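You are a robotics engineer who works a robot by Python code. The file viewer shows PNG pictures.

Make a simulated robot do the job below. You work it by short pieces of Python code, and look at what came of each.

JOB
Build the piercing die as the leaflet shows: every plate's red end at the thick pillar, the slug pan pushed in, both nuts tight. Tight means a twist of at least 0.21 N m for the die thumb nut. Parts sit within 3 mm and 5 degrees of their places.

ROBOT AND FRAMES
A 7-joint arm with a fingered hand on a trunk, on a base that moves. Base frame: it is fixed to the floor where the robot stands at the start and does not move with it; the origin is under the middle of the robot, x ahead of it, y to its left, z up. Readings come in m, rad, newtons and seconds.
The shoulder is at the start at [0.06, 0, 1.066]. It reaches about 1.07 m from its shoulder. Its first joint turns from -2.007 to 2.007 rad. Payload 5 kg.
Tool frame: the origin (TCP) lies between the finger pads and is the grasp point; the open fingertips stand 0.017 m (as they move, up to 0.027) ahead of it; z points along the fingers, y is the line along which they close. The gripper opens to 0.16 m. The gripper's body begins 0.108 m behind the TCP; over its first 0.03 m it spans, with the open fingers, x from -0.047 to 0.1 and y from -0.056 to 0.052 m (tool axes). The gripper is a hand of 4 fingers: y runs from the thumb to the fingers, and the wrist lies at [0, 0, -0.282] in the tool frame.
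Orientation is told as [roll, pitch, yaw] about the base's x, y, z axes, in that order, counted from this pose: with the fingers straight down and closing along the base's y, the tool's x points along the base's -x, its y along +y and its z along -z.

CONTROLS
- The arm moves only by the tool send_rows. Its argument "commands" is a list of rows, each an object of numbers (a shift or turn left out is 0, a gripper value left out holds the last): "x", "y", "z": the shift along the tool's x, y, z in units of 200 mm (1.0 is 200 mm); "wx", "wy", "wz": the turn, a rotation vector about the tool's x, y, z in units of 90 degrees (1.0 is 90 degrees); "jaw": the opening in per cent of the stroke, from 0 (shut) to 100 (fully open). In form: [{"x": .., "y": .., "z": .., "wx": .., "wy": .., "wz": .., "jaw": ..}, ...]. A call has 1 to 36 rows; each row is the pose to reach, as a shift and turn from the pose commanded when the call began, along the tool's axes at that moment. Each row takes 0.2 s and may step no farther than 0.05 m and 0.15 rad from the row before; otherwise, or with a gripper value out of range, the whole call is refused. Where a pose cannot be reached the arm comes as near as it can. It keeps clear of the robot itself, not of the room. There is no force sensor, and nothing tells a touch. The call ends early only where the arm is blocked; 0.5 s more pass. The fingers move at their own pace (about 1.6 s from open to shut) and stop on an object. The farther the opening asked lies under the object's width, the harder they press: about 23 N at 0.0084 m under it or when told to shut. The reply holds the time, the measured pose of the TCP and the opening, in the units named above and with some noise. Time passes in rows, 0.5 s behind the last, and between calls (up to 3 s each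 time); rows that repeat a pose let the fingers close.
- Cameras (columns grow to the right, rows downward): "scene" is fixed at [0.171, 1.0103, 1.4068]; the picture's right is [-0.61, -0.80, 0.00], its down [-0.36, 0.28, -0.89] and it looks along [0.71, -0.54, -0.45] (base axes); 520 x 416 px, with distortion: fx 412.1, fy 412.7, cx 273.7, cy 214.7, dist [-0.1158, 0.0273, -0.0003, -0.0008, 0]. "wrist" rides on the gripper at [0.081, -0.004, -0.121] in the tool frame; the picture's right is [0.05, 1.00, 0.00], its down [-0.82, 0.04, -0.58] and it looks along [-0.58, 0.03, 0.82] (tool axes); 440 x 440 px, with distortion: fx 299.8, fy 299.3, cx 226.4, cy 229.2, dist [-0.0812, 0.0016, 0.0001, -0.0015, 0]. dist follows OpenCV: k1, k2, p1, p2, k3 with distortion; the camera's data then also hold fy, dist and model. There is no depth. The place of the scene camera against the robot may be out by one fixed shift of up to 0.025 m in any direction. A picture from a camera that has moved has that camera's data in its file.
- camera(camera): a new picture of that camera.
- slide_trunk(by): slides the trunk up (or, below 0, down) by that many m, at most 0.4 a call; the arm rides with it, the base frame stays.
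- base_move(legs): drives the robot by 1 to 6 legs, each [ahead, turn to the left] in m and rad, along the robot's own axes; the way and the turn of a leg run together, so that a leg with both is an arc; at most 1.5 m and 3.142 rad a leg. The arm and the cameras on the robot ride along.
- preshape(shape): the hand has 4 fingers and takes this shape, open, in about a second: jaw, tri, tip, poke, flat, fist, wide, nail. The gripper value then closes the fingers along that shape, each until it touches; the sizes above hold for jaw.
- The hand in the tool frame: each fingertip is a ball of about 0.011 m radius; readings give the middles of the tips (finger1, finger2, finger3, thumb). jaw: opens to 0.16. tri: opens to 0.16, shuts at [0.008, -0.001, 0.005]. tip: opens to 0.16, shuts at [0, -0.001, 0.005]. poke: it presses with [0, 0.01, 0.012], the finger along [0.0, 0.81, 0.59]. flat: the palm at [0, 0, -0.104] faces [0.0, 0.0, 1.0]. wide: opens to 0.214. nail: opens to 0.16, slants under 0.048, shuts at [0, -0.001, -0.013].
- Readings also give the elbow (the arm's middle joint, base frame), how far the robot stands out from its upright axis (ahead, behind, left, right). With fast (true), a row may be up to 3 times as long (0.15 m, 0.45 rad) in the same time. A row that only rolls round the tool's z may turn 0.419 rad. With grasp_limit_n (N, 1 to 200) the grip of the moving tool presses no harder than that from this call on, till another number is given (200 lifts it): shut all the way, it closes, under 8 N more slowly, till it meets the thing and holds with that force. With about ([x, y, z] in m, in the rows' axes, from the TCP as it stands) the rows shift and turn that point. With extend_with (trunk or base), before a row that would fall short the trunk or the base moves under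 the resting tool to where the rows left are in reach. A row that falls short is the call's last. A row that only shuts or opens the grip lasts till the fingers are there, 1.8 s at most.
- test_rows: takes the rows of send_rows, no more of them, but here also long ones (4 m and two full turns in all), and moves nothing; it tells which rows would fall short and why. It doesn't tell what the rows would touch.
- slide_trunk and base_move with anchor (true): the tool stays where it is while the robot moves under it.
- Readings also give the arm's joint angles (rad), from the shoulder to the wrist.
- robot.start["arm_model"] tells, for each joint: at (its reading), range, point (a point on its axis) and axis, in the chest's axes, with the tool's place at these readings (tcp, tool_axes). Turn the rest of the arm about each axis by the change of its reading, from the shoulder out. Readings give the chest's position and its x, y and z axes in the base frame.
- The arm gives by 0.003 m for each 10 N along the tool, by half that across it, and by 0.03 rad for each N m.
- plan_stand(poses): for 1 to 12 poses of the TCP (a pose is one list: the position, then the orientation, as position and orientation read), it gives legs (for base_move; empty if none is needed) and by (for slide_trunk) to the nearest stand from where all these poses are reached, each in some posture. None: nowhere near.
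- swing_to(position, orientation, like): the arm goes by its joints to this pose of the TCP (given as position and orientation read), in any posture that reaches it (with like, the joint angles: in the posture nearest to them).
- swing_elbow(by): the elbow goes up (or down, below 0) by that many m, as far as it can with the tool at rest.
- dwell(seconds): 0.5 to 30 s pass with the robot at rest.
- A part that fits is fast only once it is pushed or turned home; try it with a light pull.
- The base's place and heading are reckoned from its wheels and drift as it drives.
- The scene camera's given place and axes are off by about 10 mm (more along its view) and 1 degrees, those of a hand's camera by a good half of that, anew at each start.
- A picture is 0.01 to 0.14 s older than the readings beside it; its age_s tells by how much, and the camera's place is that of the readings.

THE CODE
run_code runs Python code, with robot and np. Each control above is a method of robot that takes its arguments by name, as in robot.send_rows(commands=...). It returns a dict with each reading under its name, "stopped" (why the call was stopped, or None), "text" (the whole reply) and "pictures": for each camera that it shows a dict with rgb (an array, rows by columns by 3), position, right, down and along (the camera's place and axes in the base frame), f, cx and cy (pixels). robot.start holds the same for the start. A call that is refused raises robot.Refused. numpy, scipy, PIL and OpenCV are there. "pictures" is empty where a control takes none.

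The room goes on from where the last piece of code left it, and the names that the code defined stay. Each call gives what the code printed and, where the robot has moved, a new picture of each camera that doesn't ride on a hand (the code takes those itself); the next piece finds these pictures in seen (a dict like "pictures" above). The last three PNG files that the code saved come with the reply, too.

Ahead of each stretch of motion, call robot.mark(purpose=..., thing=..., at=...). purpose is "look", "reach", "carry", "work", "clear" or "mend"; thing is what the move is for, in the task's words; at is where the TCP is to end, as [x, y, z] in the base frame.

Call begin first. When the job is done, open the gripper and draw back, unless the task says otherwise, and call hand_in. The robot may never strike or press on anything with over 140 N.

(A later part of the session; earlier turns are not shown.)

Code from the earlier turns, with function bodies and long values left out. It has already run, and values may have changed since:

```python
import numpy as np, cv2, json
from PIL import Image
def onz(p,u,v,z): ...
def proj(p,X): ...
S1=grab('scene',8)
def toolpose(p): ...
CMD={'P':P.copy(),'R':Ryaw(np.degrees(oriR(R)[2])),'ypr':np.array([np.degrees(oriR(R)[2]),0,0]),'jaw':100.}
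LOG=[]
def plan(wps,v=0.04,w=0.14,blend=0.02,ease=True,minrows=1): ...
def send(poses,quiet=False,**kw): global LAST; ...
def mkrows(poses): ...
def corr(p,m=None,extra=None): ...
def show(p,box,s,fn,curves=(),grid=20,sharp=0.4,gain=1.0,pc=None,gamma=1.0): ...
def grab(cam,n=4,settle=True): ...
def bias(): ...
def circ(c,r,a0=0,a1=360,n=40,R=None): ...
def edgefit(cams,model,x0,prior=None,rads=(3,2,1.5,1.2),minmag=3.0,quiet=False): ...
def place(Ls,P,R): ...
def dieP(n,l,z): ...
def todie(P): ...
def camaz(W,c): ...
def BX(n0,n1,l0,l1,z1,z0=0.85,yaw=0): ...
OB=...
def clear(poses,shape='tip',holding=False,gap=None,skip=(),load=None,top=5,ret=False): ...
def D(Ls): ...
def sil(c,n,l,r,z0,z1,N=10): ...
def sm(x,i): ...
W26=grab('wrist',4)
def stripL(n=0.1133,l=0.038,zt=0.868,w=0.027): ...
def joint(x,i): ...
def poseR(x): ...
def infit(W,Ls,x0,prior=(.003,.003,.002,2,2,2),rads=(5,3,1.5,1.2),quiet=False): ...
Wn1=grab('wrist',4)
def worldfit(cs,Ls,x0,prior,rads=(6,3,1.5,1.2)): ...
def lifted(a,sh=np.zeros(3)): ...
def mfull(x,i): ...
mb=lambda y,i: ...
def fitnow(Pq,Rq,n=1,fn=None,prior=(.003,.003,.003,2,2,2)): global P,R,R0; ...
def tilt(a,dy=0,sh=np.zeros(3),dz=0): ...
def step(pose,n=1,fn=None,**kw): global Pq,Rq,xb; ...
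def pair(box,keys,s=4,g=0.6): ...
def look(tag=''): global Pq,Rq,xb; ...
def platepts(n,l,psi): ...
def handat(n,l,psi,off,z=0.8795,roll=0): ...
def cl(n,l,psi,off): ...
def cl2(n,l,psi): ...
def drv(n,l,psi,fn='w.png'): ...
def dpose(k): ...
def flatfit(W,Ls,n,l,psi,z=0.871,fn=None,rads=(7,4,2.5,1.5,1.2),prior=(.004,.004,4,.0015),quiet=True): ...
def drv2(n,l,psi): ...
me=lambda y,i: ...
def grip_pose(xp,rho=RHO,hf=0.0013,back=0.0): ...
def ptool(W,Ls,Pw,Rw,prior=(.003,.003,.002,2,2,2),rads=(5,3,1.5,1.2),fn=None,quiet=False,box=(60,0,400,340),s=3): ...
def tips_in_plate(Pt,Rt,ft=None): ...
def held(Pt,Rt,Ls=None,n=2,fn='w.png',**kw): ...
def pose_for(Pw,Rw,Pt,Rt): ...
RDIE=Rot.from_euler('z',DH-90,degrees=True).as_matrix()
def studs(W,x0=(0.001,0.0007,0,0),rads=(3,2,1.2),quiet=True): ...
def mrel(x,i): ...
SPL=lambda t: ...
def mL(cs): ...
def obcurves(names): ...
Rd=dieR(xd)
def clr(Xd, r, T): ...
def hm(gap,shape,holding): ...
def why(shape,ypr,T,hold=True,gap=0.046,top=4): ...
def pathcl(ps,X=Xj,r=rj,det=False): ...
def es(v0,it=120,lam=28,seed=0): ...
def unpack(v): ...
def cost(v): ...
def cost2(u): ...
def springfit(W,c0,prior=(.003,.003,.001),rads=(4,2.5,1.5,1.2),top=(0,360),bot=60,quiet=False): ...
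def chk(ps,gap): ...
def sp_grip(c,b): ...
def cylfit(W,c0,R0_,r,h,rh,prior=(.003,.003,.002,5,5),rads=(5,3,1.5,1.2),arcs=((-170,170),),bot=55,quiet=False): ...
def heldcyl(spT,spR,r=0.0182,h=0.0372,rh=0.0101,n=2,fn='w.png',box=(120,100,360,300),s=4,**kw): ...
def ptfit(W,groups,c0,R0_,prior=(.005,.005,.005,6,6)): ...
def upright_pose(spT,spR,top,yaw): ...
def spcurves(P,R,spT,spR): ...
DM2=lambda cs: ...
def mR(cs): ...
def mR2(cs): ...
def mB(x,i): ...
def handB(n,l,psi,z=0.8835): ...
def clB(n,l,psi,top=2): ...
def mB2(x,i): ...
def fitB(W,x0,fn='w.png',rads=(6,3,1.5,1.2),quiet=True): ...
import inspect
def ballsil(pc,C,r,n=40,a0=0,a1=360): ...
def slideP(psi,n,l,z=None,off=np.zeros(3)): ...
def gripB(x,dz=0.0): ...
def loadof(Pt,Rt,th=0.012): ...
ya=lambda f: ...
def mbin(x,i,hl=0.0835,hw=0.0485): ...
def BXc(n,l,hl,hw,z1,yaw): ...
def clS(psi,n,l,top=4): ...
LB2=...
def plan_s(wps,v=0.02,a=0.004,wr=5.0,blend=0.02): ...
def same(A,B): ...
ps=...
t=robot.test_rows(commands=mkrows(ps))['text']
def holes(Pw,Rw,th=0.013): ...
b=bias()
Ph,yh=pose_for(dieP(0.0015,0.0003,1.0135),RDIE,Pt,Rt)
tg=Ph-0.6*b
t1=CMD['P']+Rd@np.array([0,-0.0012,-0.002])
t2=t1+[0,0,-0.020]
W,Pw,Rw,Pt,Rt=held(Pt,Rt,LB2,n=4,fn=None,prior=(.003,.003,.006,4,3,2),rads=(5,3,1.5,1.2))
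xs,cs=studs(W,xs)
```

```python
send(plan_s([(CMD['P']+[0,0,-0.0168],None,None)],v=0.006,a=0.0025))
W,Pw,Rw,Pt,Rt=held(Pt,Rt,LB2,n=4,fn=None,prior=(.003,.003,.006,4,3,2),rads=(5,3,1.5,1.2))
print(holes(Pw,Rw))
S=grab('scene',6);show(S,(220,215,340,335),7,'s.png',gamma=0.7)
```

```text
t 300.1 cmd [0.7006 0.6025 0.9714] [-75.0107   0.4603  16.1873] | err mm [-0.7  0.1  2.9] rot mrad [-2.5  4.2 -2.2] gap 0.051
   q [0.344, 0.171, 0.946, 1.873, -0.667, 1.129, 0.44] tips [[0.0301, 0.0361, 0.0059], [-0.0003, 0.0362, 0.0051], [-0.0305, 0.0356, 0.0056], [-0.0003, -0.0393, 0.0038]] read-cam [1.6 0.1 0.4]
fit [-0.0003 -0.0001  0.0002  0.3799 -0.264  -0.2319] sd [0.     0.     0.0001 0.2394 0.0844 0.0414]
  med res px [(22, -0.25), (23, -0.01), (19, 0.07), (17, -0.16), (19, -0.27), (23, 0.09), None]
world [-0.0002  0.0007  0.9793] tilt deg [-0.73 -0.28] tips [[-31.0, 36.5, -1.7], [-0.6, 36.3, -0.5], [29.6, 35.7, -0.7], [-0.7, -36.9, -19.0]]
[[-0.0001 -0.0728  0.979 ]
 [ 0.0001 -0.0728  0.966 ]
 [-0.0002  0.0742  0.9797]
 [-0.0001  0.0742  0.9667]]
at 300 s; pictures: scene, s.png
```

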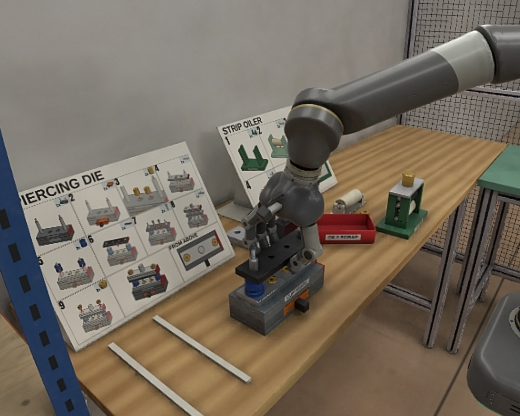

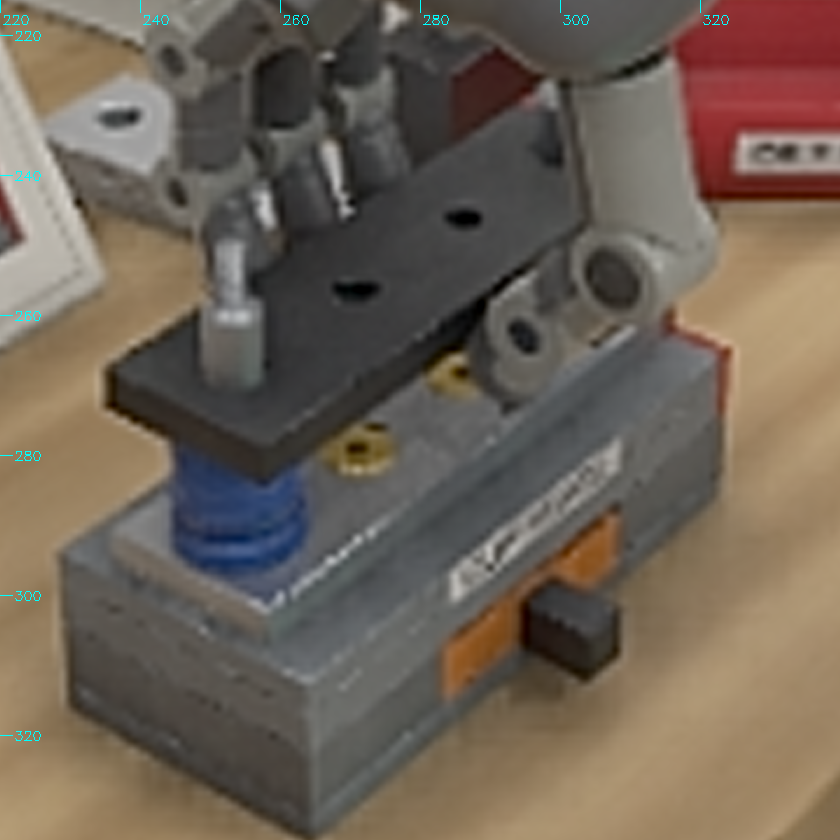

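```python
robot.mark(purpose='clear',thing='punch plate',at=dieP(0.02,-0.02,1.07).tolist())
send([(CMD['P'].copy(),CMD['ypr'].copy(),48)])
W=grab('wrist',4)
P,R=toolpose(W)
Pw,Rw,Pt_,Rt_=ptool(W,LB2,Pw,Rw,prior=(.003,.003,.006,2,2,2),rads=(5,3,1.5,1.2),fn='w.png',box=(100,0,440,400),s=2.4)
print(holes(Pw,Rw),np.degrees(Rw[:,2]@Rd)[:2],tips_in_plate(Pt_,Rt_))
```

```text
t 301.5 cmd [0.7006 0.6025 0.9714] [-75.0107   0.4603  16.1873] | err mm [ 0.6 -1.6  0. ] rot mrad [-2.9  2.9 -2.9] gap 0.0753
   q [0.342, 0.171, 0.944, 1.881, -0.667, 1.117, 0.447] tips [[0.0302, 0.0481, 0.0076], [-0.0001, 0.048, 0.0068], [-0.0305, 0.0478, 0.0071], [0.0012, -0.0511, 0.0046]] read-cam [ 0.4  0.6 -0.1]
fit [ 0.0009 -0.0007  0.0002 -0.8595  0.0728 -0.0512] sd [0.     0.     0.0001 0.2042 0.085  0.0365]
  med res px [(24, -0.16), (24, 0.0), (17, 0.21), (16, 0.04), (18, -0.2), (25, 0.13), None]
[[ 0.0005 -0.0737  0.979 ]
 [ 0.0005 -0.0736  0.966 ]
 [ 0.0005  0.0733  0.9799]
 [ 0.0005  0.0734  0.9669]] [ 0.1272 -0.3551] [[-30.   48.6  -2.5]
 [  0.3  48.2  -1.3]
 [ 30.7  47.9  -1.1]
 [ -1.  -47.6 -26.7]]
at 302 s; pictures: scene, w.png
```

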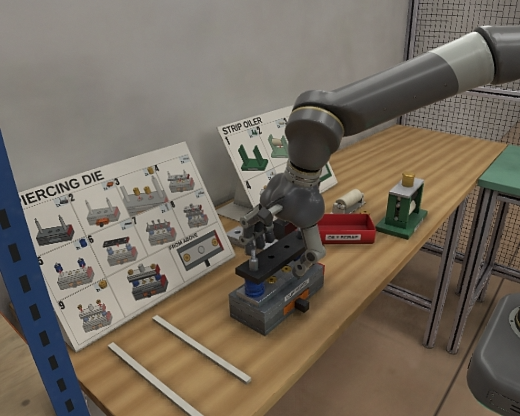

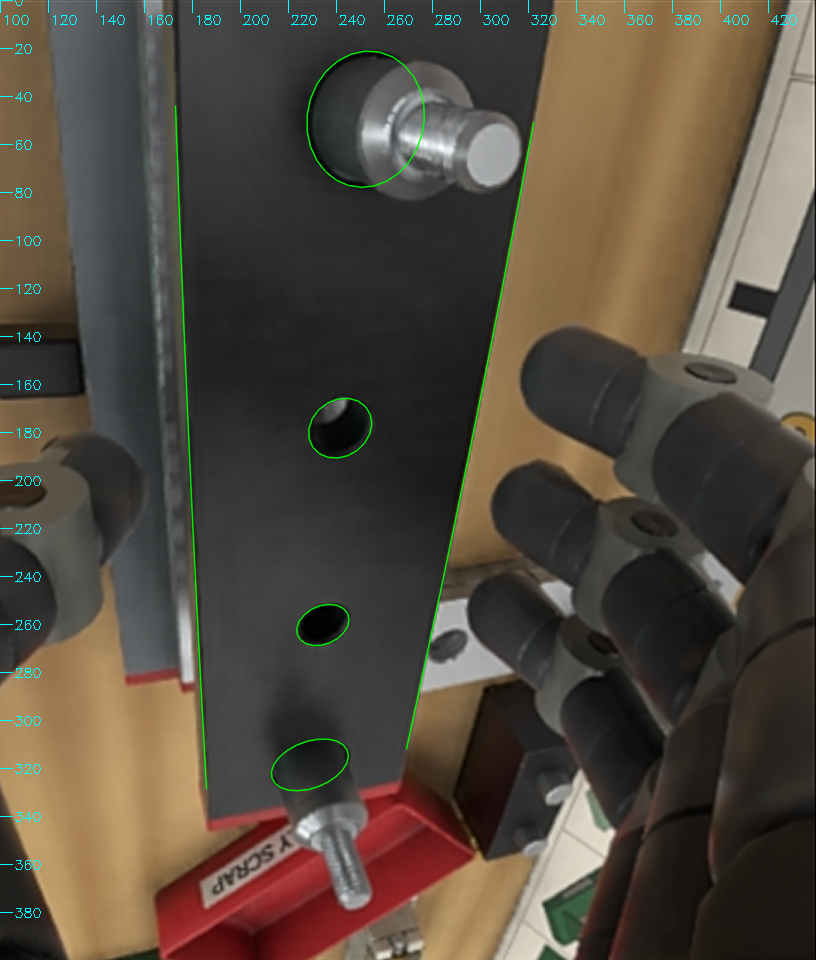

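```python
ZB=0.978
OB['black']=BX(-0.0274,0.0274,-0.0938,0.0938,ZB,0.963)
up=dieP(0.004,-0.006,1.06)
ps=plan([(CMD['P']+[0,0,0.04],None,None),(up,[-80,0,6],None)],v=0.03,blend=0.015)
clear(ps,'jaw',top=4)
robot.mark(purpose='clear',thing='punch plate',at=up.tolist())
send(ps)
S=grab('scene',8);show(S,(220,195,340,335),7,'s.png',gamma=0.6)
W=grab('wrist',4);show(W,(0,0,440,440),2,'w.png',gamma=0.7)
for nm,(n,l) in(('L',(0.159,-0.225)),('R',(0.159,-0.275))):
    for yw in(-165,-150,-135,-120):
        print(nm,yw,end=' ');clear([(dieP(n,l,0.923),np.array([yw,0,0]),18)],'tip',holding=True,skip=('punchL','punchR','holder'),top=3)
for l in(0.024,-0.024):
    for yw in(-75,-90,-105,-120):
        print(l,yw,end=' ');clear([(dieP(0,l,0.995),np.array([yw,0,0]),18)],'tip',holding=True,skip=('black',),top=3)
```

```text
clear: [('black', 7, 'thumb', 0), ('strip', 32, 'thumb', 0), ('die', 39, 'thumb', 0), ('spring1', 44, 'f1', 0)] rows 5
t 303.0 cmd [0.7058 0.5962 1.06  ] [-80.   0.   6.] | err mm [-2.2  1.2  1.2] rot mrad [3.5 0.1 2. ] gap 0.0752
   q [0.297, 0.244, 0.908, 1.55, -0.745, 1.623, 0.22] tips [[0.0302, 0.0481, 0.0076], [-0.0001, 0.048, 0.0068], [-0.0305, 0.0478, 0.0071], [0.0012, -0.0511, 0.0046]] read-cam [ 2.4 -1.2  1.2]
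L -165 clear: [('bin', 7, 'f3c', 0), ('shank', 29, 'thumb', 0), ('nut2', 36, 'f3c', 0)] rows 1
L -150 clear: [('bin', 13, 'f3c', 0), ('leaf2', 25, 'f1c', 0), ('nut2', 30, 'f3c', 0)] rows 1
L -135 clear: [('leaf2', 5, 'f1', 0), ('bin', 30, 'f3c', 0), ('nut2', 32, 'f3c', 0)] rows 1
L -120 clear: [('leaf2', -14, 'f1', 0), ('leaf2back', 21, 'f1', 0), ('top', 42, 'thumb', 0)] rows 1
R -165 clear: [('bin', 14, 'f2', 0), ('cradle', 19, 'f3', 0), ('nut2', 37, 'f2', 0)] rows 1
R -150 clear: [('bin', 18, 'f2', 0), ('leaf2', 27, 'f1c', 0), ('cradle', 33, 'f3', 0)] rows 1
R -135 clear: [('leaf2', 7, 'f1', 0), ('bin', 24, 'f2', 0), ('nut2', 36, 'f3c', 0)] rows 1
R -120 clear: [('leaf2', -12, 'f1', 0), ('leaf2back', 21, 'f1', 0), ('bin', 23, 'thumb', 0)] rows 1
0.024 -75 clear: [('spring1', 35, 'thumb', 0), ('pilL', 36, 'thumb', 0), ('strip', 52, 'f2', 0)] rows 1
0.024 -90 clear: [('pilL', 29, 'thumb', 0), ('spring1', 30, 'thumb', 0), ('strip', 52, 'f2', 0)] rows 1
0.024 -105 clear: [('pilL', 22, 'thumb', 0), ('spring1', 25, 'thumb', 0), ('pilR', 43, 'f3c', 0)] rows 1
0.024 -120 clear: [('pilL', 14, 'thumb', 0), ('spring1', 21, 'thumb', 0), ('pilR', 21, 'f3c', 0)] rows 1
-0.024 -75 clear: [('pilR', 35, 'thumb', 0), ('spring2', 35, 'thumb', 0), ('strip', 52, 'f2', 0)] rows 1
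-0.024 -90 clear: [('pilR', 29, 'f2', 0), ('spring2', 30, 'f2', 0), ('strip', 52, 'f2', 0)] rows 1
-0.024 -105 clear: [('pilR', 23, 'f2', 0), ('spring2', 25, 'f2', 0), ('strip', 52, 'f2', 0)] rows 1
-0.024 -120 clear: [('pilR', 15, 'f2', 0), ('spring2', 21, 'f2', 0), ('pilL', 51, 'thumb', 0)] rows 1
at 303 s; pictures: scene, s.png, w.png
```

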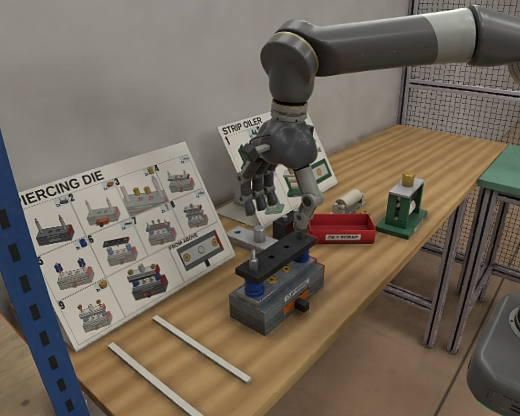

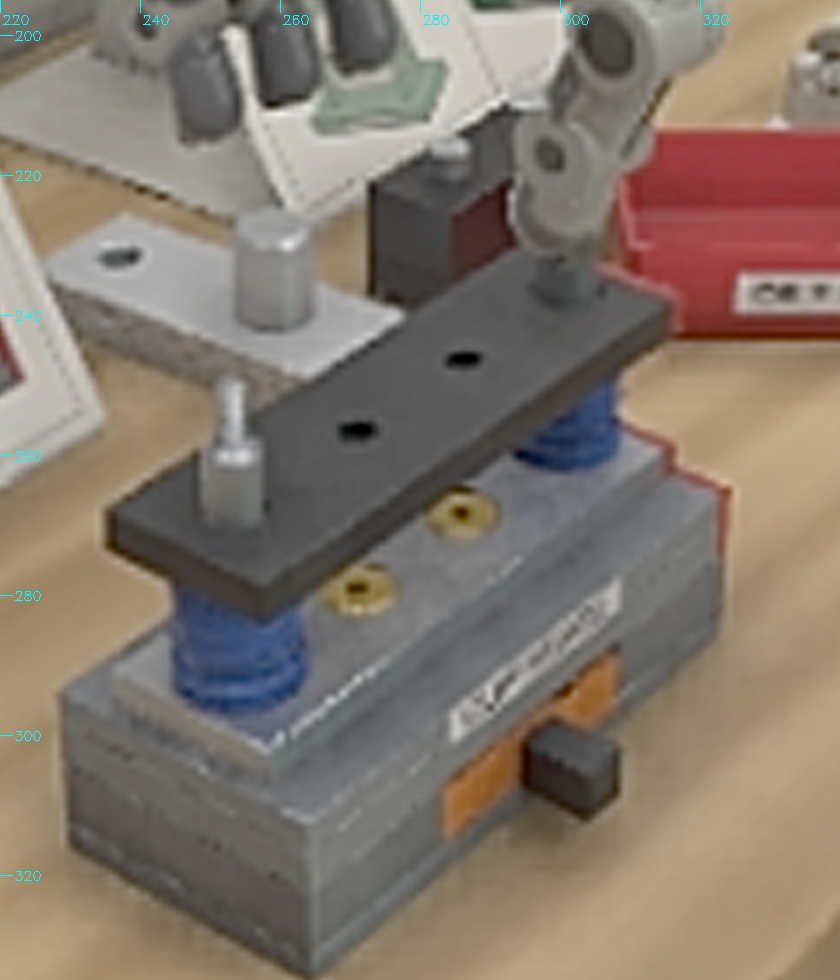

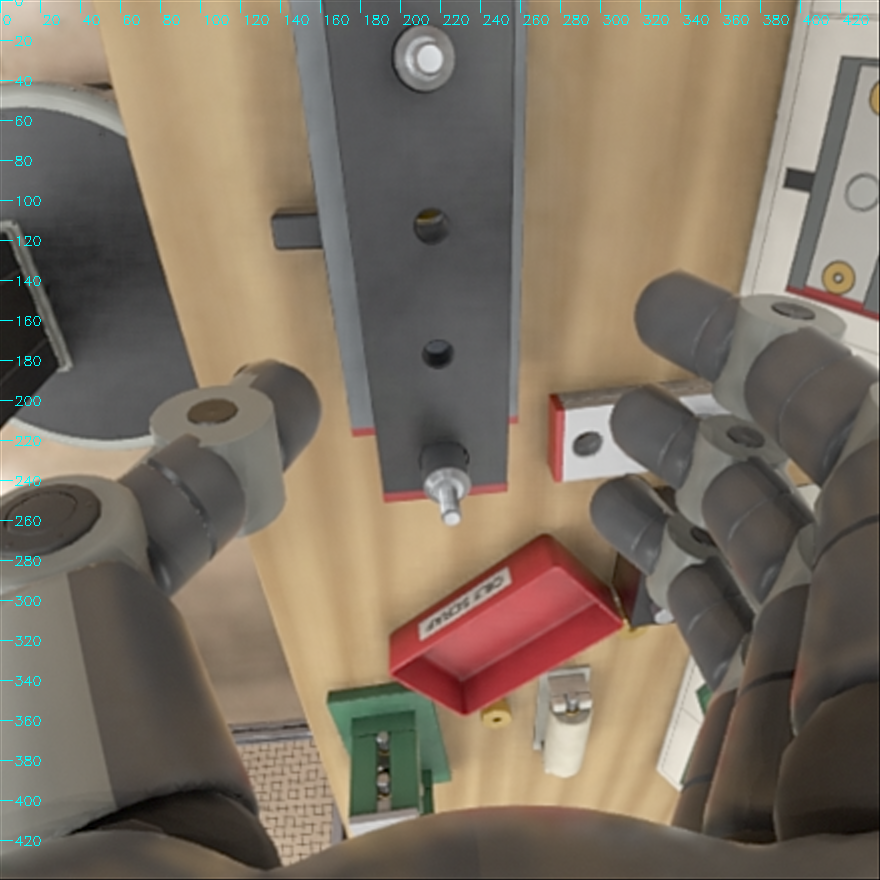

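```python
YP=-155.0
hv=dieP(0.159,-0.225,0.955)
robot.mark(purpose='reach',thing='punch',at=dieP(0.159,-0.225,0.921).tolist())
sv=CMD['jaw'];CMD['jaw']=100
ps=plan([(dieP(0.075,-0.13,1.06),[-125,0,0],40),(dieP(0.155,-0.22,1.0),[YP,0,0],20),(hv,[YP,0,0],20)],v=0.035,w=0.139,blend=0.04)
CMD['jaw']=sv
clear(ps,'tip',top=5)
t=robot.test_rows(commands=mkrows(ps))['text'];print(t)
if t.startswith('every'):
    r=robot.preshape(shape='tip');LAST=r;CMD['jaw']=100
    send(ps)
    W=grab('wrist',4);show(W,(0,0,440,440),2,'w.png',gamma=0.7)
```

```text
clear: [('punchR', 24, 'f2', 11), ('punchL', 26, 'f2', 11), ('pilR', 27, 'thumb', 4), ('holder', 31, 'f2', 11), ('shank', 43, 'thumb', 11)] rows 12
every row is in reach
fingertips at the last pose, as now bent (base frame): [[0.961, 0.394, 0.948], [0.934, 0.381, 0.948], [0.907, 0.368, 0.948], [0.892, 0.471, 0.951]]
t 306.8 cmd [0.9125 0.4251 0.955 ] [-155.    0.    0.] | err mm [ 0.6  1.3 -0.1] rot mrad [-1.9  3.   1.8] gap 0.0317
   q [0.339, 0.637, 0.567, 1.218, -0.829, 1.651, 1.087] tips [[0.0302, 0.1225, -0.0146], [0.0004, 0.0201, 0.0044], [-0.03, 0.1198, -0.011], [-0.0006, -0.0295, 0.0039]] read-cam [ 0.2 -0.6  2. ]
at 307 s; pictures: scene, w.png
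```

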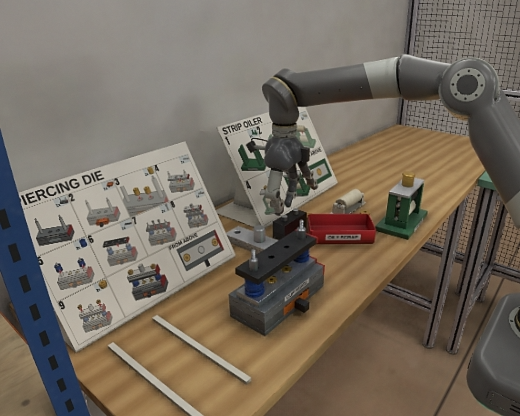

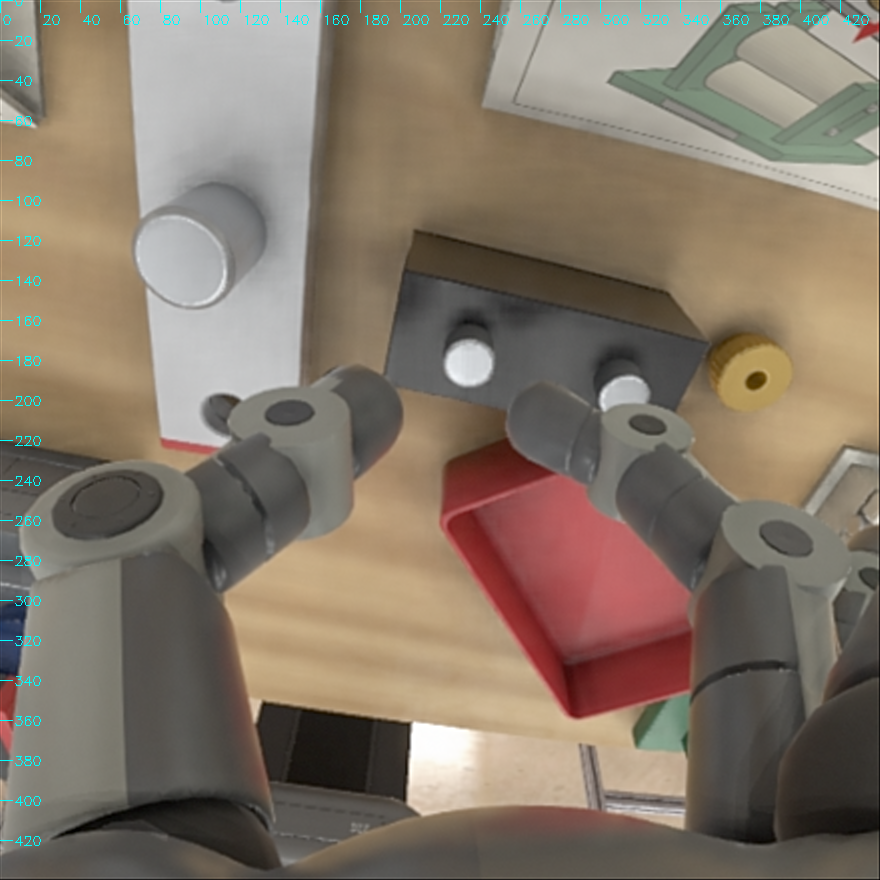

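```python
W=grab('wrist',10,False);WP1=W
a=show(W,(190,120,360,230),7,'w.png',gamma=0.55)
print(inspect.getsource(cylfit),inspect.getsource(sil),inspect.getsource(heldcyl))
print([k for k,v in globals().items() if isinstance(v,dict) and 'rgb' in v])
```

```text
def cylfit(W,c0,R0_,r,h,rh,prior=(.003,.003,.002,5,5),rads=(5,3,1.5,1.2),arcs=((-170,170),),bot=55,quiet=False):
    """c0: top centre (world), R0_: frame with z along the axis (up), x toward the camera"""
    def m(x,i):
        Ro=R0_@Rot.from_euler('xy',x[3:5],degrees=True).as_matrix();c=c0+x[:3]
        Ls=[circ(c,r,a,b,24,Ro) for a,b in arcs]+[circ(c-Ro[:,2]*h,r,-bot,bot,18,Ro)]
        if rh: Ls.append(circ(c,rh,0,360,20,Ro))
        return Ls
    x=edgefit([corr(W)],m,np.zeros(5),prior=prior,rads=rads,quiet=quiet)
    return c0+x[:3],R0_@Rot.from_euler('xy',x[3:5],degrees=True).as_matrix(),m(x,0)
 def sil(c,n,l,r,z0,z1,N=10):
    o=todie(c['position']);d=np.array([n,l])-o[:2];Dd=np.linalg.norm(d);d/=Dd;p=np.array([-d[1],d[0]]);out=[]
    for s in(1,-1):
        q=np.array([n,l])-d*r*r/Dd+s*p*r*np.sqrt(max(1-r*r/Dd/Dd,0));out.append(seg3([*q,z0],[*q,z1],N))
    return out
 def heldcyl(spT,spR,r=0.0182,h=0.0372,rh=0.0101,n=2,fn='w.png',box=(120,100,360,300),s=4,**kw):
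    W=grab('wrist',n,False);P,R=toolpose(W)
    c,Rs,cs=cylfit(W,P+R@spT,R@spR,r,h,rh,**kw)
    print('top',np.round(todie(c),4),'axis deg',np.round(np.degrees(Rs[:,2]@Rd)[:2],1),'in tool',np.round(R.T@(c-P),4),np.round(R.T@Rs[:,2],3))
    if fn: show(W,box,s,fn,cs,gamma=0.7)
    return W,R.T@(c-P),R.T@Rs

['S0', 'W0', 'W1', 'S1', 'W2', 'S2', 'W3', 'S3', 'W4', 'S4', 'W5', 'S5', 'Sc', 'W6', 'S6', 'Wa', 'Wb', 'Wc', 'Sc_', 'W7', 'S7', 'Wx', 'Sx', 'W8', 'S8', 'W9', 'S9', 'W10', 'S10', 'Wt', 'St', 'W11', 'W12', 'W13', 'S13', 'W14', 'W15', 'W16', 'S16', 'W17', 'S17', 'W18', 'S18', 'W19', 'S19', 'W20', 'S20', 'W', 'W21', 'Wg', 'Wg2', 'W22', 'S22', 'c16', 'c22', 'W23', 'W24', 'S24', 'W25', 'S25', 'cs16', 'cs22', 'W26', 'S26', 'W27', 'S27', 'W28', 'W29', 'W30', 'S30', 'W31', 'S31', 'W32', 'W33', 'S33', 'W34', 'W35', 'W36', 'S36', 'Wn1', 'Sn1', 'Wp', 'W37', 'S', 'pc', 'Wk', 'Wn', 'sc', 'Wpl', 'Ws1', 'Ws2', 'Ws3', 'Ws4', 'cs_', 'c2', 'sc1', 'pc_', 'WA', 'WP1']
at 307 s; pictures: w.png
```

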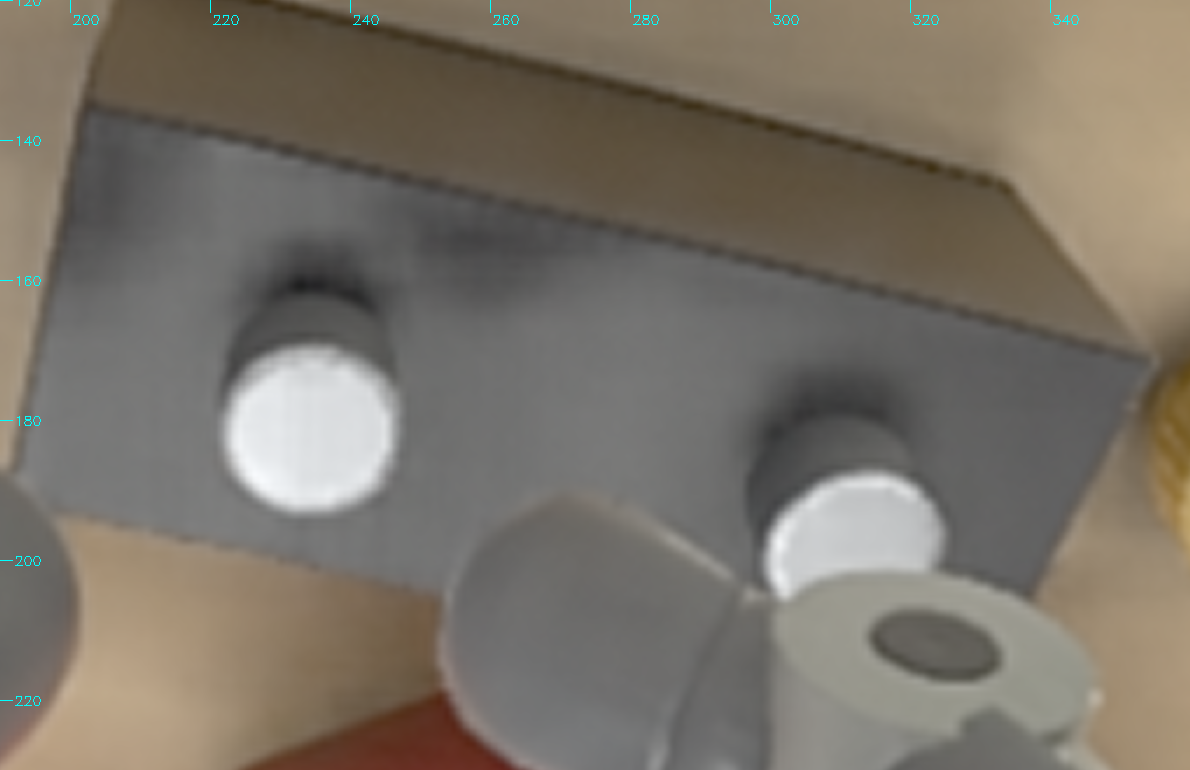

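```python
pc=corr(WP1);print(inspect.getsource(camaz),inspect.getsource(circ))
def mP(x,i):
    Ls=[]
    for (n,l,a0,a1) in((x[0],x[1],0,360),(x[2],x[3],-100,100)):
        az=camaz(pc,n,l) if False else np.degrees(np.arctan2(*(todie(pc['position'])[:2]-[n,l])[::-1]))
        Ls+=[circ([n,l,x[4]],x[5],az+a0,az+a1,28),circ([n,l,x[4]-x[6]],x[5],az-60,az+60,14)]
    return D(Ls)
c1=todie(onz(pc,234.3,181.2,0.917));c2_=todie(onz(pc,312,198.5,0.917));print(c1,c2_)
xp=edgefit([pc],mP,[c1[0],c1[1],c2_[0],c2_[1],0.917,0.0075,0.010],prior=(.002,.002,.002,.002,.0003,.001,.003),rads=(2,1.5,1.2))
for uv in[(202.3,134.8),(354.3,171),(192,188)]: print(todie(onz(pc,*uv,0.907)))
for uv in[(207.5,115),(334,146)]: print(todie(onz(pc,*uv,0.860)))
a=show(WP1,(190,120,360,230),6,'w.png',mP(xp,0),gamma=0.55)
show(S1,(20,190,240,360),5,'s.png',gamma=0.8)
```

```text
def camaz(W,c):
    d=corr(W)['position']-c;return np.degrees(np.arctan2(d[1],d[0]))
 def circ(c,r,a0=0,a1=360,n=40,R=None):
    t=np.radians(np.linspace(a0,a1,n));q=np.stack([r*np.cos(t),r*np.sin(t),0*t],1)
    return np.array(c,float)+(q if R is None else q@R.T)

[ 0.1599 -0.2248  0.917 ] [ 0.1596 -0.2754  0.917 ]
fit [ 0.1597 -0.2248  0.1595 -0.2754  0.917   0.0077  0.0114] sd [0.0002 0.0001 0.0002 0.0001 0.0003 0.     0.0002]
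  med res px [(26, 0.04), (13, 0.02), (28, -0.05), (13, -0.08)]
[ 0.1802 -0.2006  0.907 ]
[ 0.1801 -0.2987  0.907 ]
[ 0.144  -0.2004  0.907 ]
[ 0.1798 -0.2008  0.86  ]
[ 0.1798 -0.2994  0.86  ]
at 307 s; pictures: w.png, s.png
```

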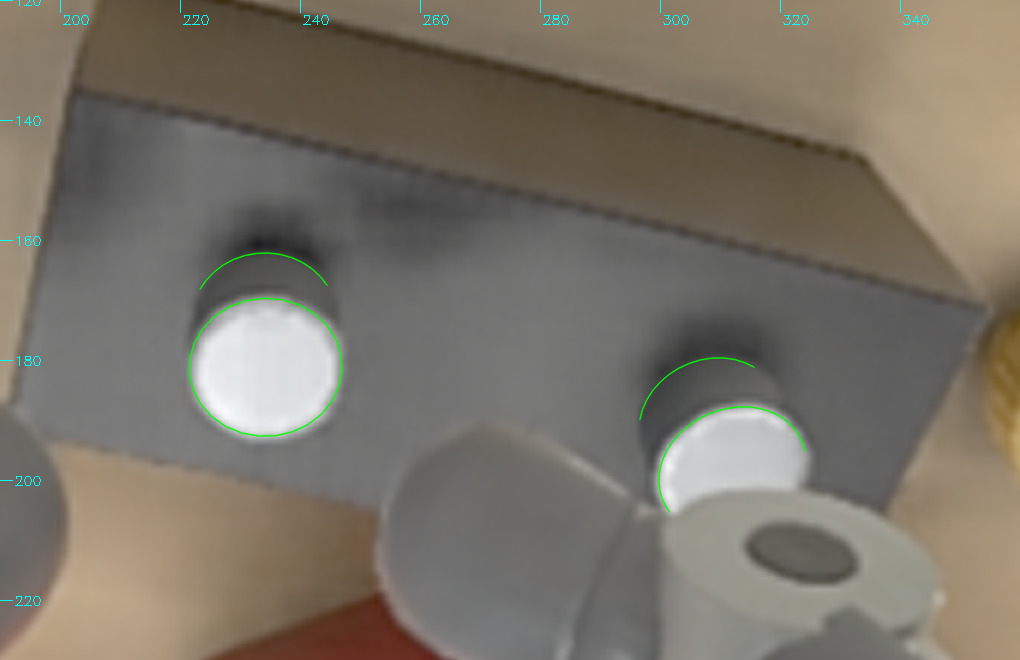

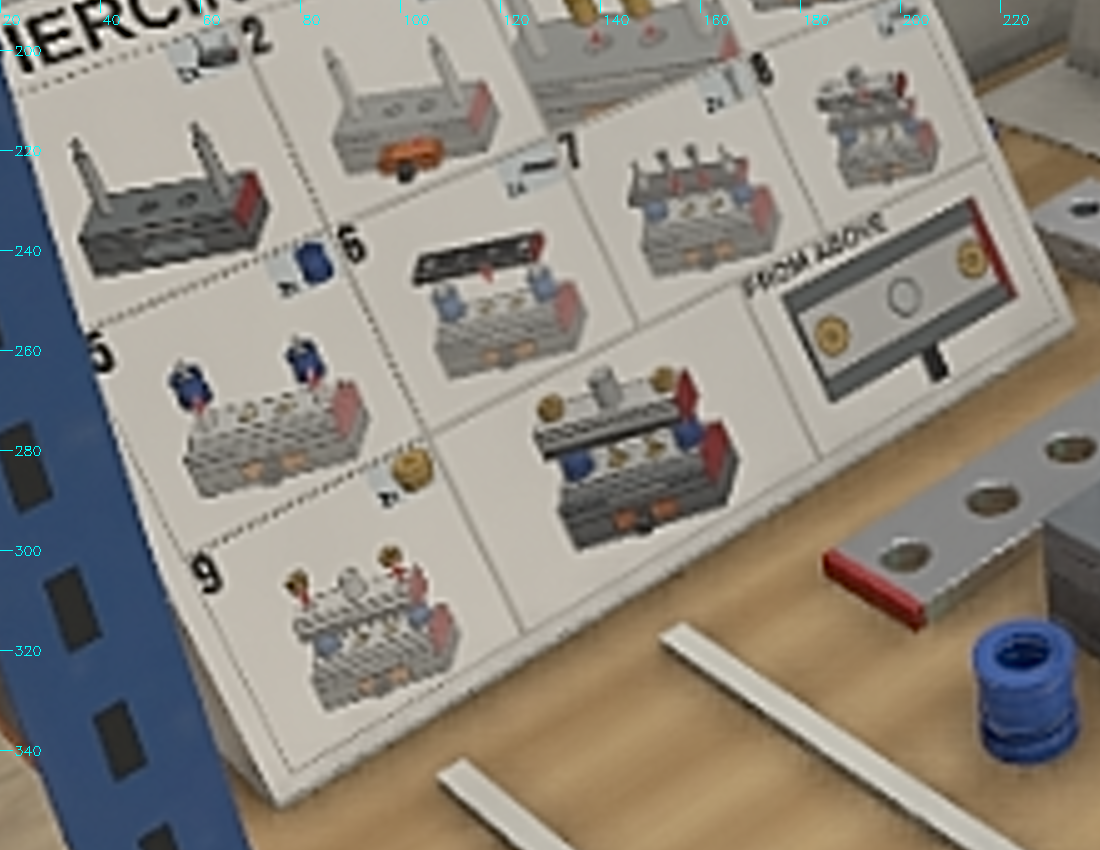

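```python
for L in LOG:
    r=L[4]
    if r['t']<141: print(r['t'],r.get('shape'),'cmd',np.round(L[0],4),np.round(L[1],0),'z',round(L[2][2],4),'gap',r['finger_gap'],np.round(np.array(r['fingertips'])[[1,3],1:]*1000,1).tolist())
# which stored wrist pictures see punch L?
for k,v in list(globals().items()):
    if isinstance(v,dict) and 'rgb' in v and k.startswith('W') and v['rgb'].shape[1]==440:
        pc=corr(v);X=dieP(0.16,-0.25,0.915);d=X-pc['position']
        if d@pc['along']>0.6*np.linalg.norm(d):
            uv=proj(pc,X[None])[0]
            if 10<uv[0]<430 and 10<uv[1]<400: print(k,np.round(uv),round(np.linalg.norm(d),2),'elev',round(np.degrees(np.arcsin(-d[2]/np.linalg.norm(d)))))
```

```text
11.8 tip cmd [0.845 0.29  1.15 ] [-76.   0.   0.] z 1.1497 gap 0.1599 [[90.0, 6.2], [-92.6, 4.6]]
15.0 tip cmd [0.92 0.15 1.11] [-175.    0.    0.] z 1.1087 gap 0.1599 [[90.0, 6.2], [-92.6, 4.6]]
17.4 tip cmd [ 0.965 -0.02   1.02 ] [-238.    0.    0.] z 1.0168 gap 0.1599 [[90.0, 6.2], [-92.6, 4.6]]
19.2 tip cmd [ 0.9741 -0.0312  0.903 ] [-235.    0.    0.] z 0.9029 gap 0.0609 [[31.7, 5.9], [-52.2, 4.3]]
21.0 tip cmd [ 0.9749 -0.033   0.878 ] [-235.    0.    0.] z 0.8766 gap 0.0307 [[24.5, 6.2], [-27.1, 4.3]]
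21.7 tip cmd [ 0.9749 -0.033   0.878 ] [-235.    0.    0.] z 0.8772 gap 0.0192 [[18.5, 6.1], [-23.2, 3.5]]
23.4 tip cmd [ 0.9749 -0.033   0.913 ] [-235.    0.    0.] z 0.9124 gap 0.0155 [[14.7, 5.9], [-20.5, 3.2]]
30.7 tip cmd [0.5279 0.5571 1.03  ] [15.  4.  0.] z 1.0269 gap 0.0155 [[15.2, 4.8], [-19.1, 2.7]]
33.0 tip cmd [0.5419 0.5622 0.8951] [16. 11.  0.] z 0.8946 gap 0.0155 [[15.2, 4.8], [-19.1, 2.7]]
34.1 tip cmd [0.5555 0.5657 0.8871] [15. 10.  1.] z 0.8862 gap 0.0155 [[15.2, 4.8], [-19.1, 2.7]]
36.2 tip cmd [0.6068 0.5792 0.8871] [15. 10.  1.] z 0.887 gap 0.0155 [[15.2, 4.8], [-19.1, 2.7]]
37.3 tip cmd [0.6068 0.5792 0.8871] [15. 10.  1.] z 0.8868 gap 0.0196 [[17.9, 5.8], [-22.5, 3.9]]
39.3 tip cmd [0.6076 0.5783 0.8848] [15. 28.  0.] z 0.8861 gap 0.0209 [[19.4, 4.3], [-22.4, 3.9]]
41.5 tip cmd [0.5775 0.5702 0.8829] [24. 12.  3.] z 0.8822 gap 0.0076 [[7.8, 3.6], [-14.0, 2.7]]
43.8 tip cmd [0.6196 0.581  0.8834] [24. 12.  3.] z 0.8828 gap 0.0041 [[13.1, 6.5], [-15.7, 3.6]]
44.5 tip cmd [0.622  0.5817 0.8834] [24. 12.  3.] z 0.8819 gap 0.0063 [[13.2, 5.8], [-15.7, 3.6]]
45.0 tip cmd [0.6236 0.5821 0.8834] [24. 12.  3.] z 0.8819 gap 0.0044 [[13.5, 6.6], [-15.7, 3.6]]
47.3 tip cmd [0.6563 0.402  0.912 ] [25.  0.  0.] z 0.9124 gap 0.0331 [[29.2, 6.8], [-30.9, 3.9]]
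48.6 tip cmd [0.6557 0.4058 0.8808] [25.  0.  0.] z 0.8797 gap 0.0331 [[29.2, 6.8], [-30.9, 3.9]]
50.7 tip cmd [0.6557 0.4058 0.8828] [25.  0.  0.] z 0.8815 gap 0.0167 [[18.3, 6.7], [-21.2, 2.5]]
54.7 tip cmd [0.7067 0.5778 0.965 ] [-75.   0.   0.] z 0.9644 gap 0.0167 [[18.3, 6.7], [-21.2, 2.5]]
55.8 tip cmd [0.7051 0.5776 0.9394] [-75.   0.   2.] z 0.9393 gap 0.0167 [[18.3, 6.7], [-21.2, 2.5]]
56.8 tip cmd [0.7062 0.5782 0.9306] [-75.   0.   2.] z 0.9358 gap 0.0172 [[18.3, 6.7], [-21.2, 2.5]]
57.7 tip cmd [0.7058 0.5797 0.9316] [-75.   0.   3.] z 0.9339 gap 0.0172 [[18.3, 6.7], [-20.3, 3.7]]
59.0 tip cmd [0.706  0.5789 0.9356] [-75.   0.   3.] z 0.9353 gap 0.0336 [[25.3, 6.2], [-30.8, 4.2]]
63.5 tip cmd [0.9867 0.224  0.914 ] [-163.    0.    0.] z 0.9146 gap 0.0333 [[27.6, 5.6], [-28.6, 3.9]]
65.4 tip cmd [0.9878 0.2265 0.8824] [-163.    0.    0.] z 0.8812 gap 0.0333 [[27.6, 5.6], [-28.6, 3.9]]
67.5 tip cmd [0.9865 0.2256 0.8846] [-163.    0.    0.] z 0.8829 gap 0.0185 [[18.0, 5.7], [-20.0, 3.3]]
71.9 tip cmd [0.6942 0.6241 0.962 ] [-75.   0.   2.] z 0.9601 gap 0.0181 [[18.0, 5.7], [-20.0, 3.3]]
72.7 tip cmd [0.6951 0.6262 0.943 ] [-75.   0.   2.] z 0.9405 gap 0.0181 [[18.0, 5.7], [-20.0, 3.3]]
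73.7 tip cmd [0.6937 0.625  0.9407] [-75.   0.   2.] z 0.94 gap 0.0181 [[18.0, 5.7], [-20.0, 3.3]]
74.7 tip cmd [0.6944 0.6247 0.9349] [-75.   0.   2.] z 0.9341 gap 0.0181 [[18.0, 5.7], [-20.0, 3.3]]
76.5 tip cmd [0.6944 0.6247 0.9379] [-75.   0.   2.] z 0.9359 gap 0.0311 [[26.0, 6.2], [-29.3, 4.8]]
78.1 tip cmd [0.7216 0.6377 1.055 ] [-75.   0.   0.] z 1.0534 gap 0.031 [[26.8, 6.1], [-29.3, 4.8]]
81.9 jaw cmd [0.8102 0.6716 0.9075] [-75.   0.   0.] z 0.9054 gap 0.0781 [[48.2, 7.5], [-52.0, 3.9]]
83.1 jaw cmd [0.8099 0.6703 0.882 ] [-75.  -0.   0.] z 0.8814 gap 0.0781 [[48.2, 7.5], [-52.0, 3.9]]
85.0 jaw cmd [0.8099 0.6703 0.879 ] [-75.  -0.   0.] z 0.8786 gap 0.052 [[36.2, 5.4], [-36.8, 3.1]]
86.5 jaw cmd [0.8099 0.6703 0.909 ] [-75.  -0.   0.] z 0.9076 gap 0.0108 [[17.1, 7.7], [-17.6, 4.0]]
89.0 jaw cmd [0.8111 0.6704 0.8745] [-75.   0.   1.] z 0.8774 gap 0.0655 [[42.8, 7.1], [-46.9, 4.4]]
90.3 jaw cmd [0.8111 0.6704 0.8745] [-75.   0.   1.] z 0.8788 gap 0.053 [[36.2, 6.2], [-42.7, 3.6]]
91.8 jaw cmd [0.8111 0.6704 0.8865] [-75.   0.   1.] z 0.8869 gap 0.0372 [[26.1, 5.3], [-29.3, 2.0]]
93.3 jaw cmd [0.808  0.6705 0.8772] [-75.   0.   1.] z 0.8784 gap 0.062 [[42.1, 7.1], [-44.1, 4.3]]
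95.1 jaw cmd [0.808  0.6705 0.8772] [-75.   0.   1.] z 0.8769 gap 0.0507 [[35.1, 5.4], [-38.5, 3.8]]
96.2 jaw cmd [0.808  0.6705 0.8842] [-75.   0.   1.] z 0.8867 gap 0.0399 [[27.0, 5.2], [-27.0, 2.3]]
97.7 jaw cmd [0.7871 0.6637 1.    ] [-75.   0.   0.] z 0.9982 gap 0.0941 [[57.4, 7.4], [-59.1, 3.5]]
100.5 nail cmd [0.8015 0.6676 0.985 ] [-75.   0.   0.] z 0.9848 gap 0.0741 [[40.5, 0.1], [-55.1, 4.0]]
101.7 nail cmd [0.8015 0.6676 0.985 ] [-75.   0.   0.] z 0.9849 gap 0.0555 [[37.5, -5.9], [-40.8, -8.1]]
103.0 nail cmd [0.8015 0.6676 0.985 ] [-75.   0.   0.] z 0.9848 gap 0.0425 [[32.9, -10.9], [-35.3, -13.8]]
106.8 jaw cmd [0.8232 0.6111 0.8943] [-75.   0.   1.] z 0.8936 gap 0.0614 [[40.9, 5.4], [-44.3, 3.8]]
108.5 jaw cmd [0.8212 0.6172 0.8782] [-75.   0.   0.] z 0.8778 gap 0.0614 [[40.9, 5.4], [-44.3, 3.8]]
110.5 jaw cmd [0.8212 0.6172 0.8762] [-75.   0.   0.] z 0.8764 gap 0.051 [[34.4, 6.8], [-38.9, 3.7]]
112.0 jaw cmd [0.8209 0.6181 0.8847] [-75.   3.   0.] z 0.8869 gap 0.0375 [[26.2, 4.9], [-28.1, 2.6]]
115.1 jaw cmd [0.8054 0.6674 0.935 ] [-165.    0.    0.] z 0.9338 gap 0.1547 [[90.3, 5.5], [-88.6, 5.4]]
118.1 wide cmd [0.806  0.6672 0.885 ] [-165.    0.    0.] z 0.883 gap 0.1971 [[108.3, -5.9], [-111.4, -7.8]]
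119.0 wide cmd [0.8061 0.6664 0.8695] [-165.    0.    0.] z 0.8677 gap 0.1971 [[108.3, -5.9], [-111.4, -7.8]]
120.5 wide cmd [0.8061 0.6664 0.8675] [-165.    0.    0.] z 0.8703 gap 0.1829 [[101.5, -0.8], [-105.0, -3.6]]
122.2 wide cmd [0.8061 0.6665 0.8756] [-165.    0.    4.] z 0.8806 gap 0.1607 [[84.1, 7.7], [-90.3, 4.7]]
123.9 wide cmd [0.808  0.6553 0.874 ] [-165.    0.    0.] z 0.873 gap 0.1978 [[108.8, -5.7], [-110.5, -7.7]]
124.8 wide cmd [0.8099 0.6481 0.8728] [-165.    0.    0.] z 0.8724 gap 0.1978 [[108.8, -5.7], [-110.5, -7.7]]
126.3 wide cmd [0.8099 0.6481 0.8728] [-165.    0.    0.] z 0.874 gap 0.1799 [[100.9, 0.0], [-104.0, -2.3]]
128.1 wide cmd [0.8099 0.6481 0.8705] [-165.    0.    0.] z 0.8747 gap 0.1784 [[101.8, -1.0], [-104.5, -3.4]]
128.6 wide cmd [0.8099 0.6481 0.868 ] [-165.    0.    0.] z 0.8728 gap 0.1788 [[103.4, -1.2], [-104.9, -3.5]]
131.3 wide cmd [0.8099 0.648  0.8696] [-165.    0.    1.] z 0.872 gap 0.1805 [[101.6, 0.4], [-105.2, -3.0]]
131.7 wide cmd [0.8099 0.648  0.8707] [-165.    0.    2.] z 0.873 gap 0.1819 [[101.2, -0.2], [-105.2, -3.0]]
132.4 wide cmd [0.8099 0.648  0.8717] [-165.    0.    2.] z 0.8747 gap 0.1796 [[101.2, -0.2], [-103.3, -3.2]]
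132.8 wide cmd [0.8099 0.648  0.8726] [-165.    0.    2.] z 0.8752 gap 0.18 [[99.7, 0.0], [-104.5, -1.8]]
134.3 wide cmd [0.7839 0.6753 0.955 ] [-157.    0.    0.] z 0.9547 gap 0.2138 [[117.7, -11.7], [-118.6, -16.7]]
138.2 tip cmd [0.6697 0.7455 0.925 ] [-75.   0.   0.] z 0.923 gap 0.0471 [[34.2, 7.3], [-36.8, 3.6]]
139.7 tip cmd [0.6754 0.7455 0.89  ] [-75.   0.   0.] z 0.8873 gap 0.0469 [[34.2, 7.3], [-36.8, 3.6]]
W1 [223. 181.] 0.44 elev 64
W2 [223. 181.] 0.44 elev 64
W3 [336.  27.] 0.38 elev 73
W5 [ 96. 379.] 0.54 elev 25
W7 [ 55. 342.] 0.55 elev 25
W8 [ 20. 397.] 0.5 elev 10
W16 [361. 368.] 0.39 elev 27
W17 [368. 386.] 0.38 elev 23
W18 [368. 387.] 0.38 elev 23
W19 [366. 388.] 0.38 elev 22
W20 [367. 385.] 0.38 elev 23
W [274. 188.] 0.19 elev 61
W22 [352. 389.] 0.43 elev 24
W26 [311. 329.] 0.47 elev 35
Wn1 [254. 376.] 0.42 elev 28
Wp [254. 376.] 0.42 elev 28
WP1 [274. 188.] 0.19 elev 61
at 307 s; pictures: none, as the robot has not moved
```

```python
ims=[]
for k in('W5','W8','W17','W22','W26','Wn1'):
    v=globals()[k];pc=corr(v);uv=proj(pc,dieP(0.16,-0.25,0.905)[None])[0]
    x0=int(np.clip(uv[0]-36,0,440-72));y0=int(np.clip(uv[1]-32,0,440-64))
    ims.append(show(v,(x0,y0,x0+72,y0+64),7,None,gamma=0.6))
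Image.fromarray(np.vstack([np.hstack(ims[:3]),np.hstack(ims[3:])])).save('w.png')
S=grab('scene',20);show(S,(265,200,315,245),20,'s.png',gamma=0.6)
```

```text
at 307 s; pictures: w.png, s.png
```

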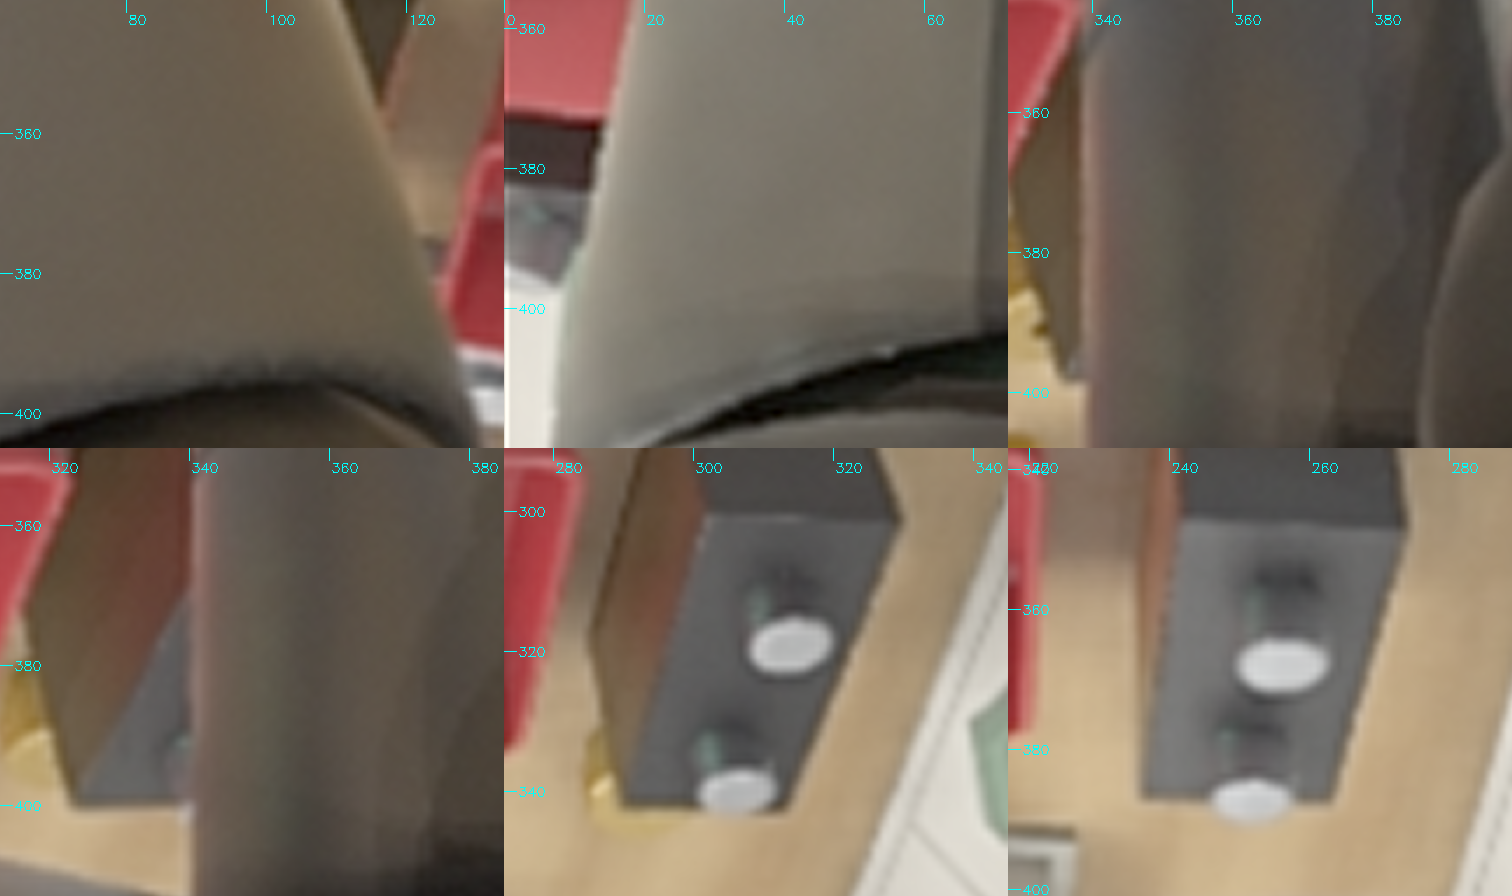

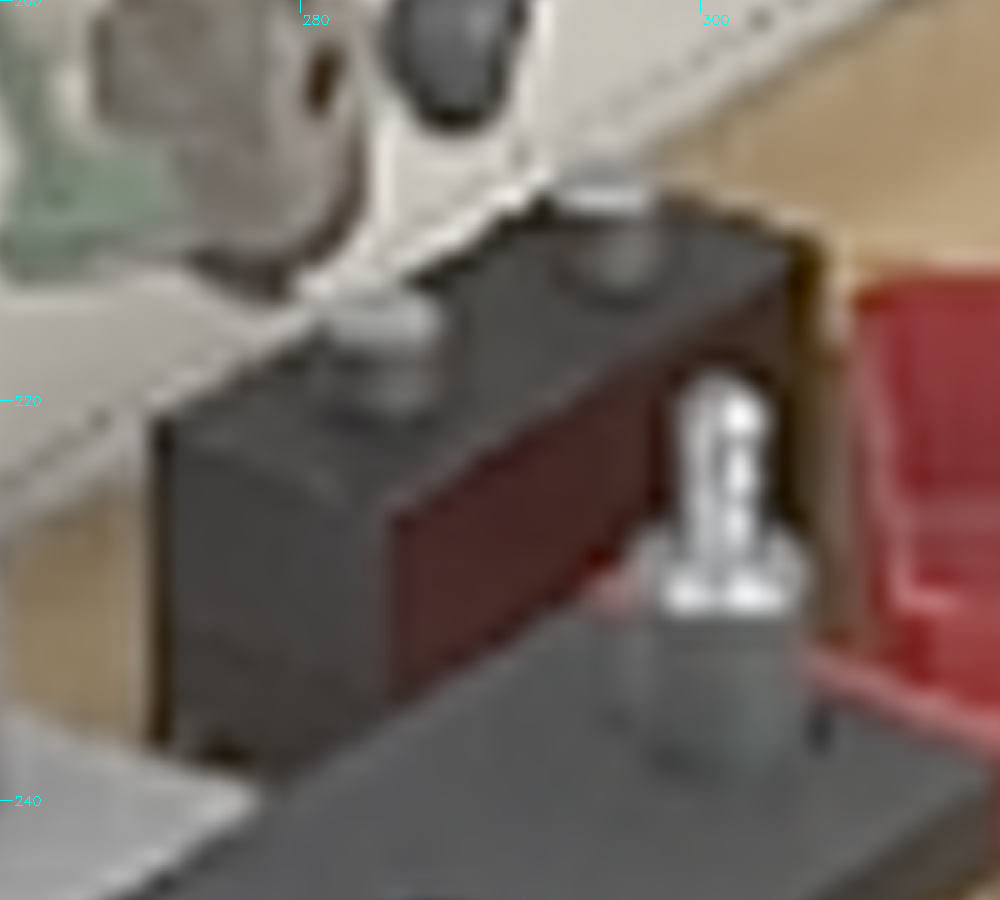

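```python
for v,cs_,hs in((Wn1,[(241.3,347.3),(274,348),(236,387),(263.5,387.7)],[(256,368),(251.8,387.5)]),(W26,[(301.5,300.5),(329.5,301),(289.5,342),(313,342.5)],[(314,319),(306.3,340)])):
    pc=corr(v);C=np.array([todie(onz(pc,*uv,0.907)) for uv in cs_]);print(np.round(C[:,:2],4).tolist())
    m=C.mean(0)
    for uv,dl in zip(hs,(0.0253,-0.0253)):
        zs=np.arange(0.91,0.93,0.0002);X=np.array([todie(onz(pc,*uv,z)) for z in zs]);d=np.hypot(X[:,0]-m[0],X[:,1]-m[1]-dl);i=d.argmin();print('  height',round(zs[i]-0.907,4),round(d[i],4))
```

```text
[[0.1394, -0.1977], [0.1784, -0.1973], [0.14, -0.2958], [0.1785, -0.2959]]
  height 0.0126 0.0003
  height 0.0118 0.0002
[[0.1366, -0.1979], [0.1755, -0.1973], [0.1374, -0.2945], [0.1747, -0.2946]]
  height 0.0126 0.0004
  height 0.0118 0.0006
at 307 s; pictures: none, as the robot has not moved
```

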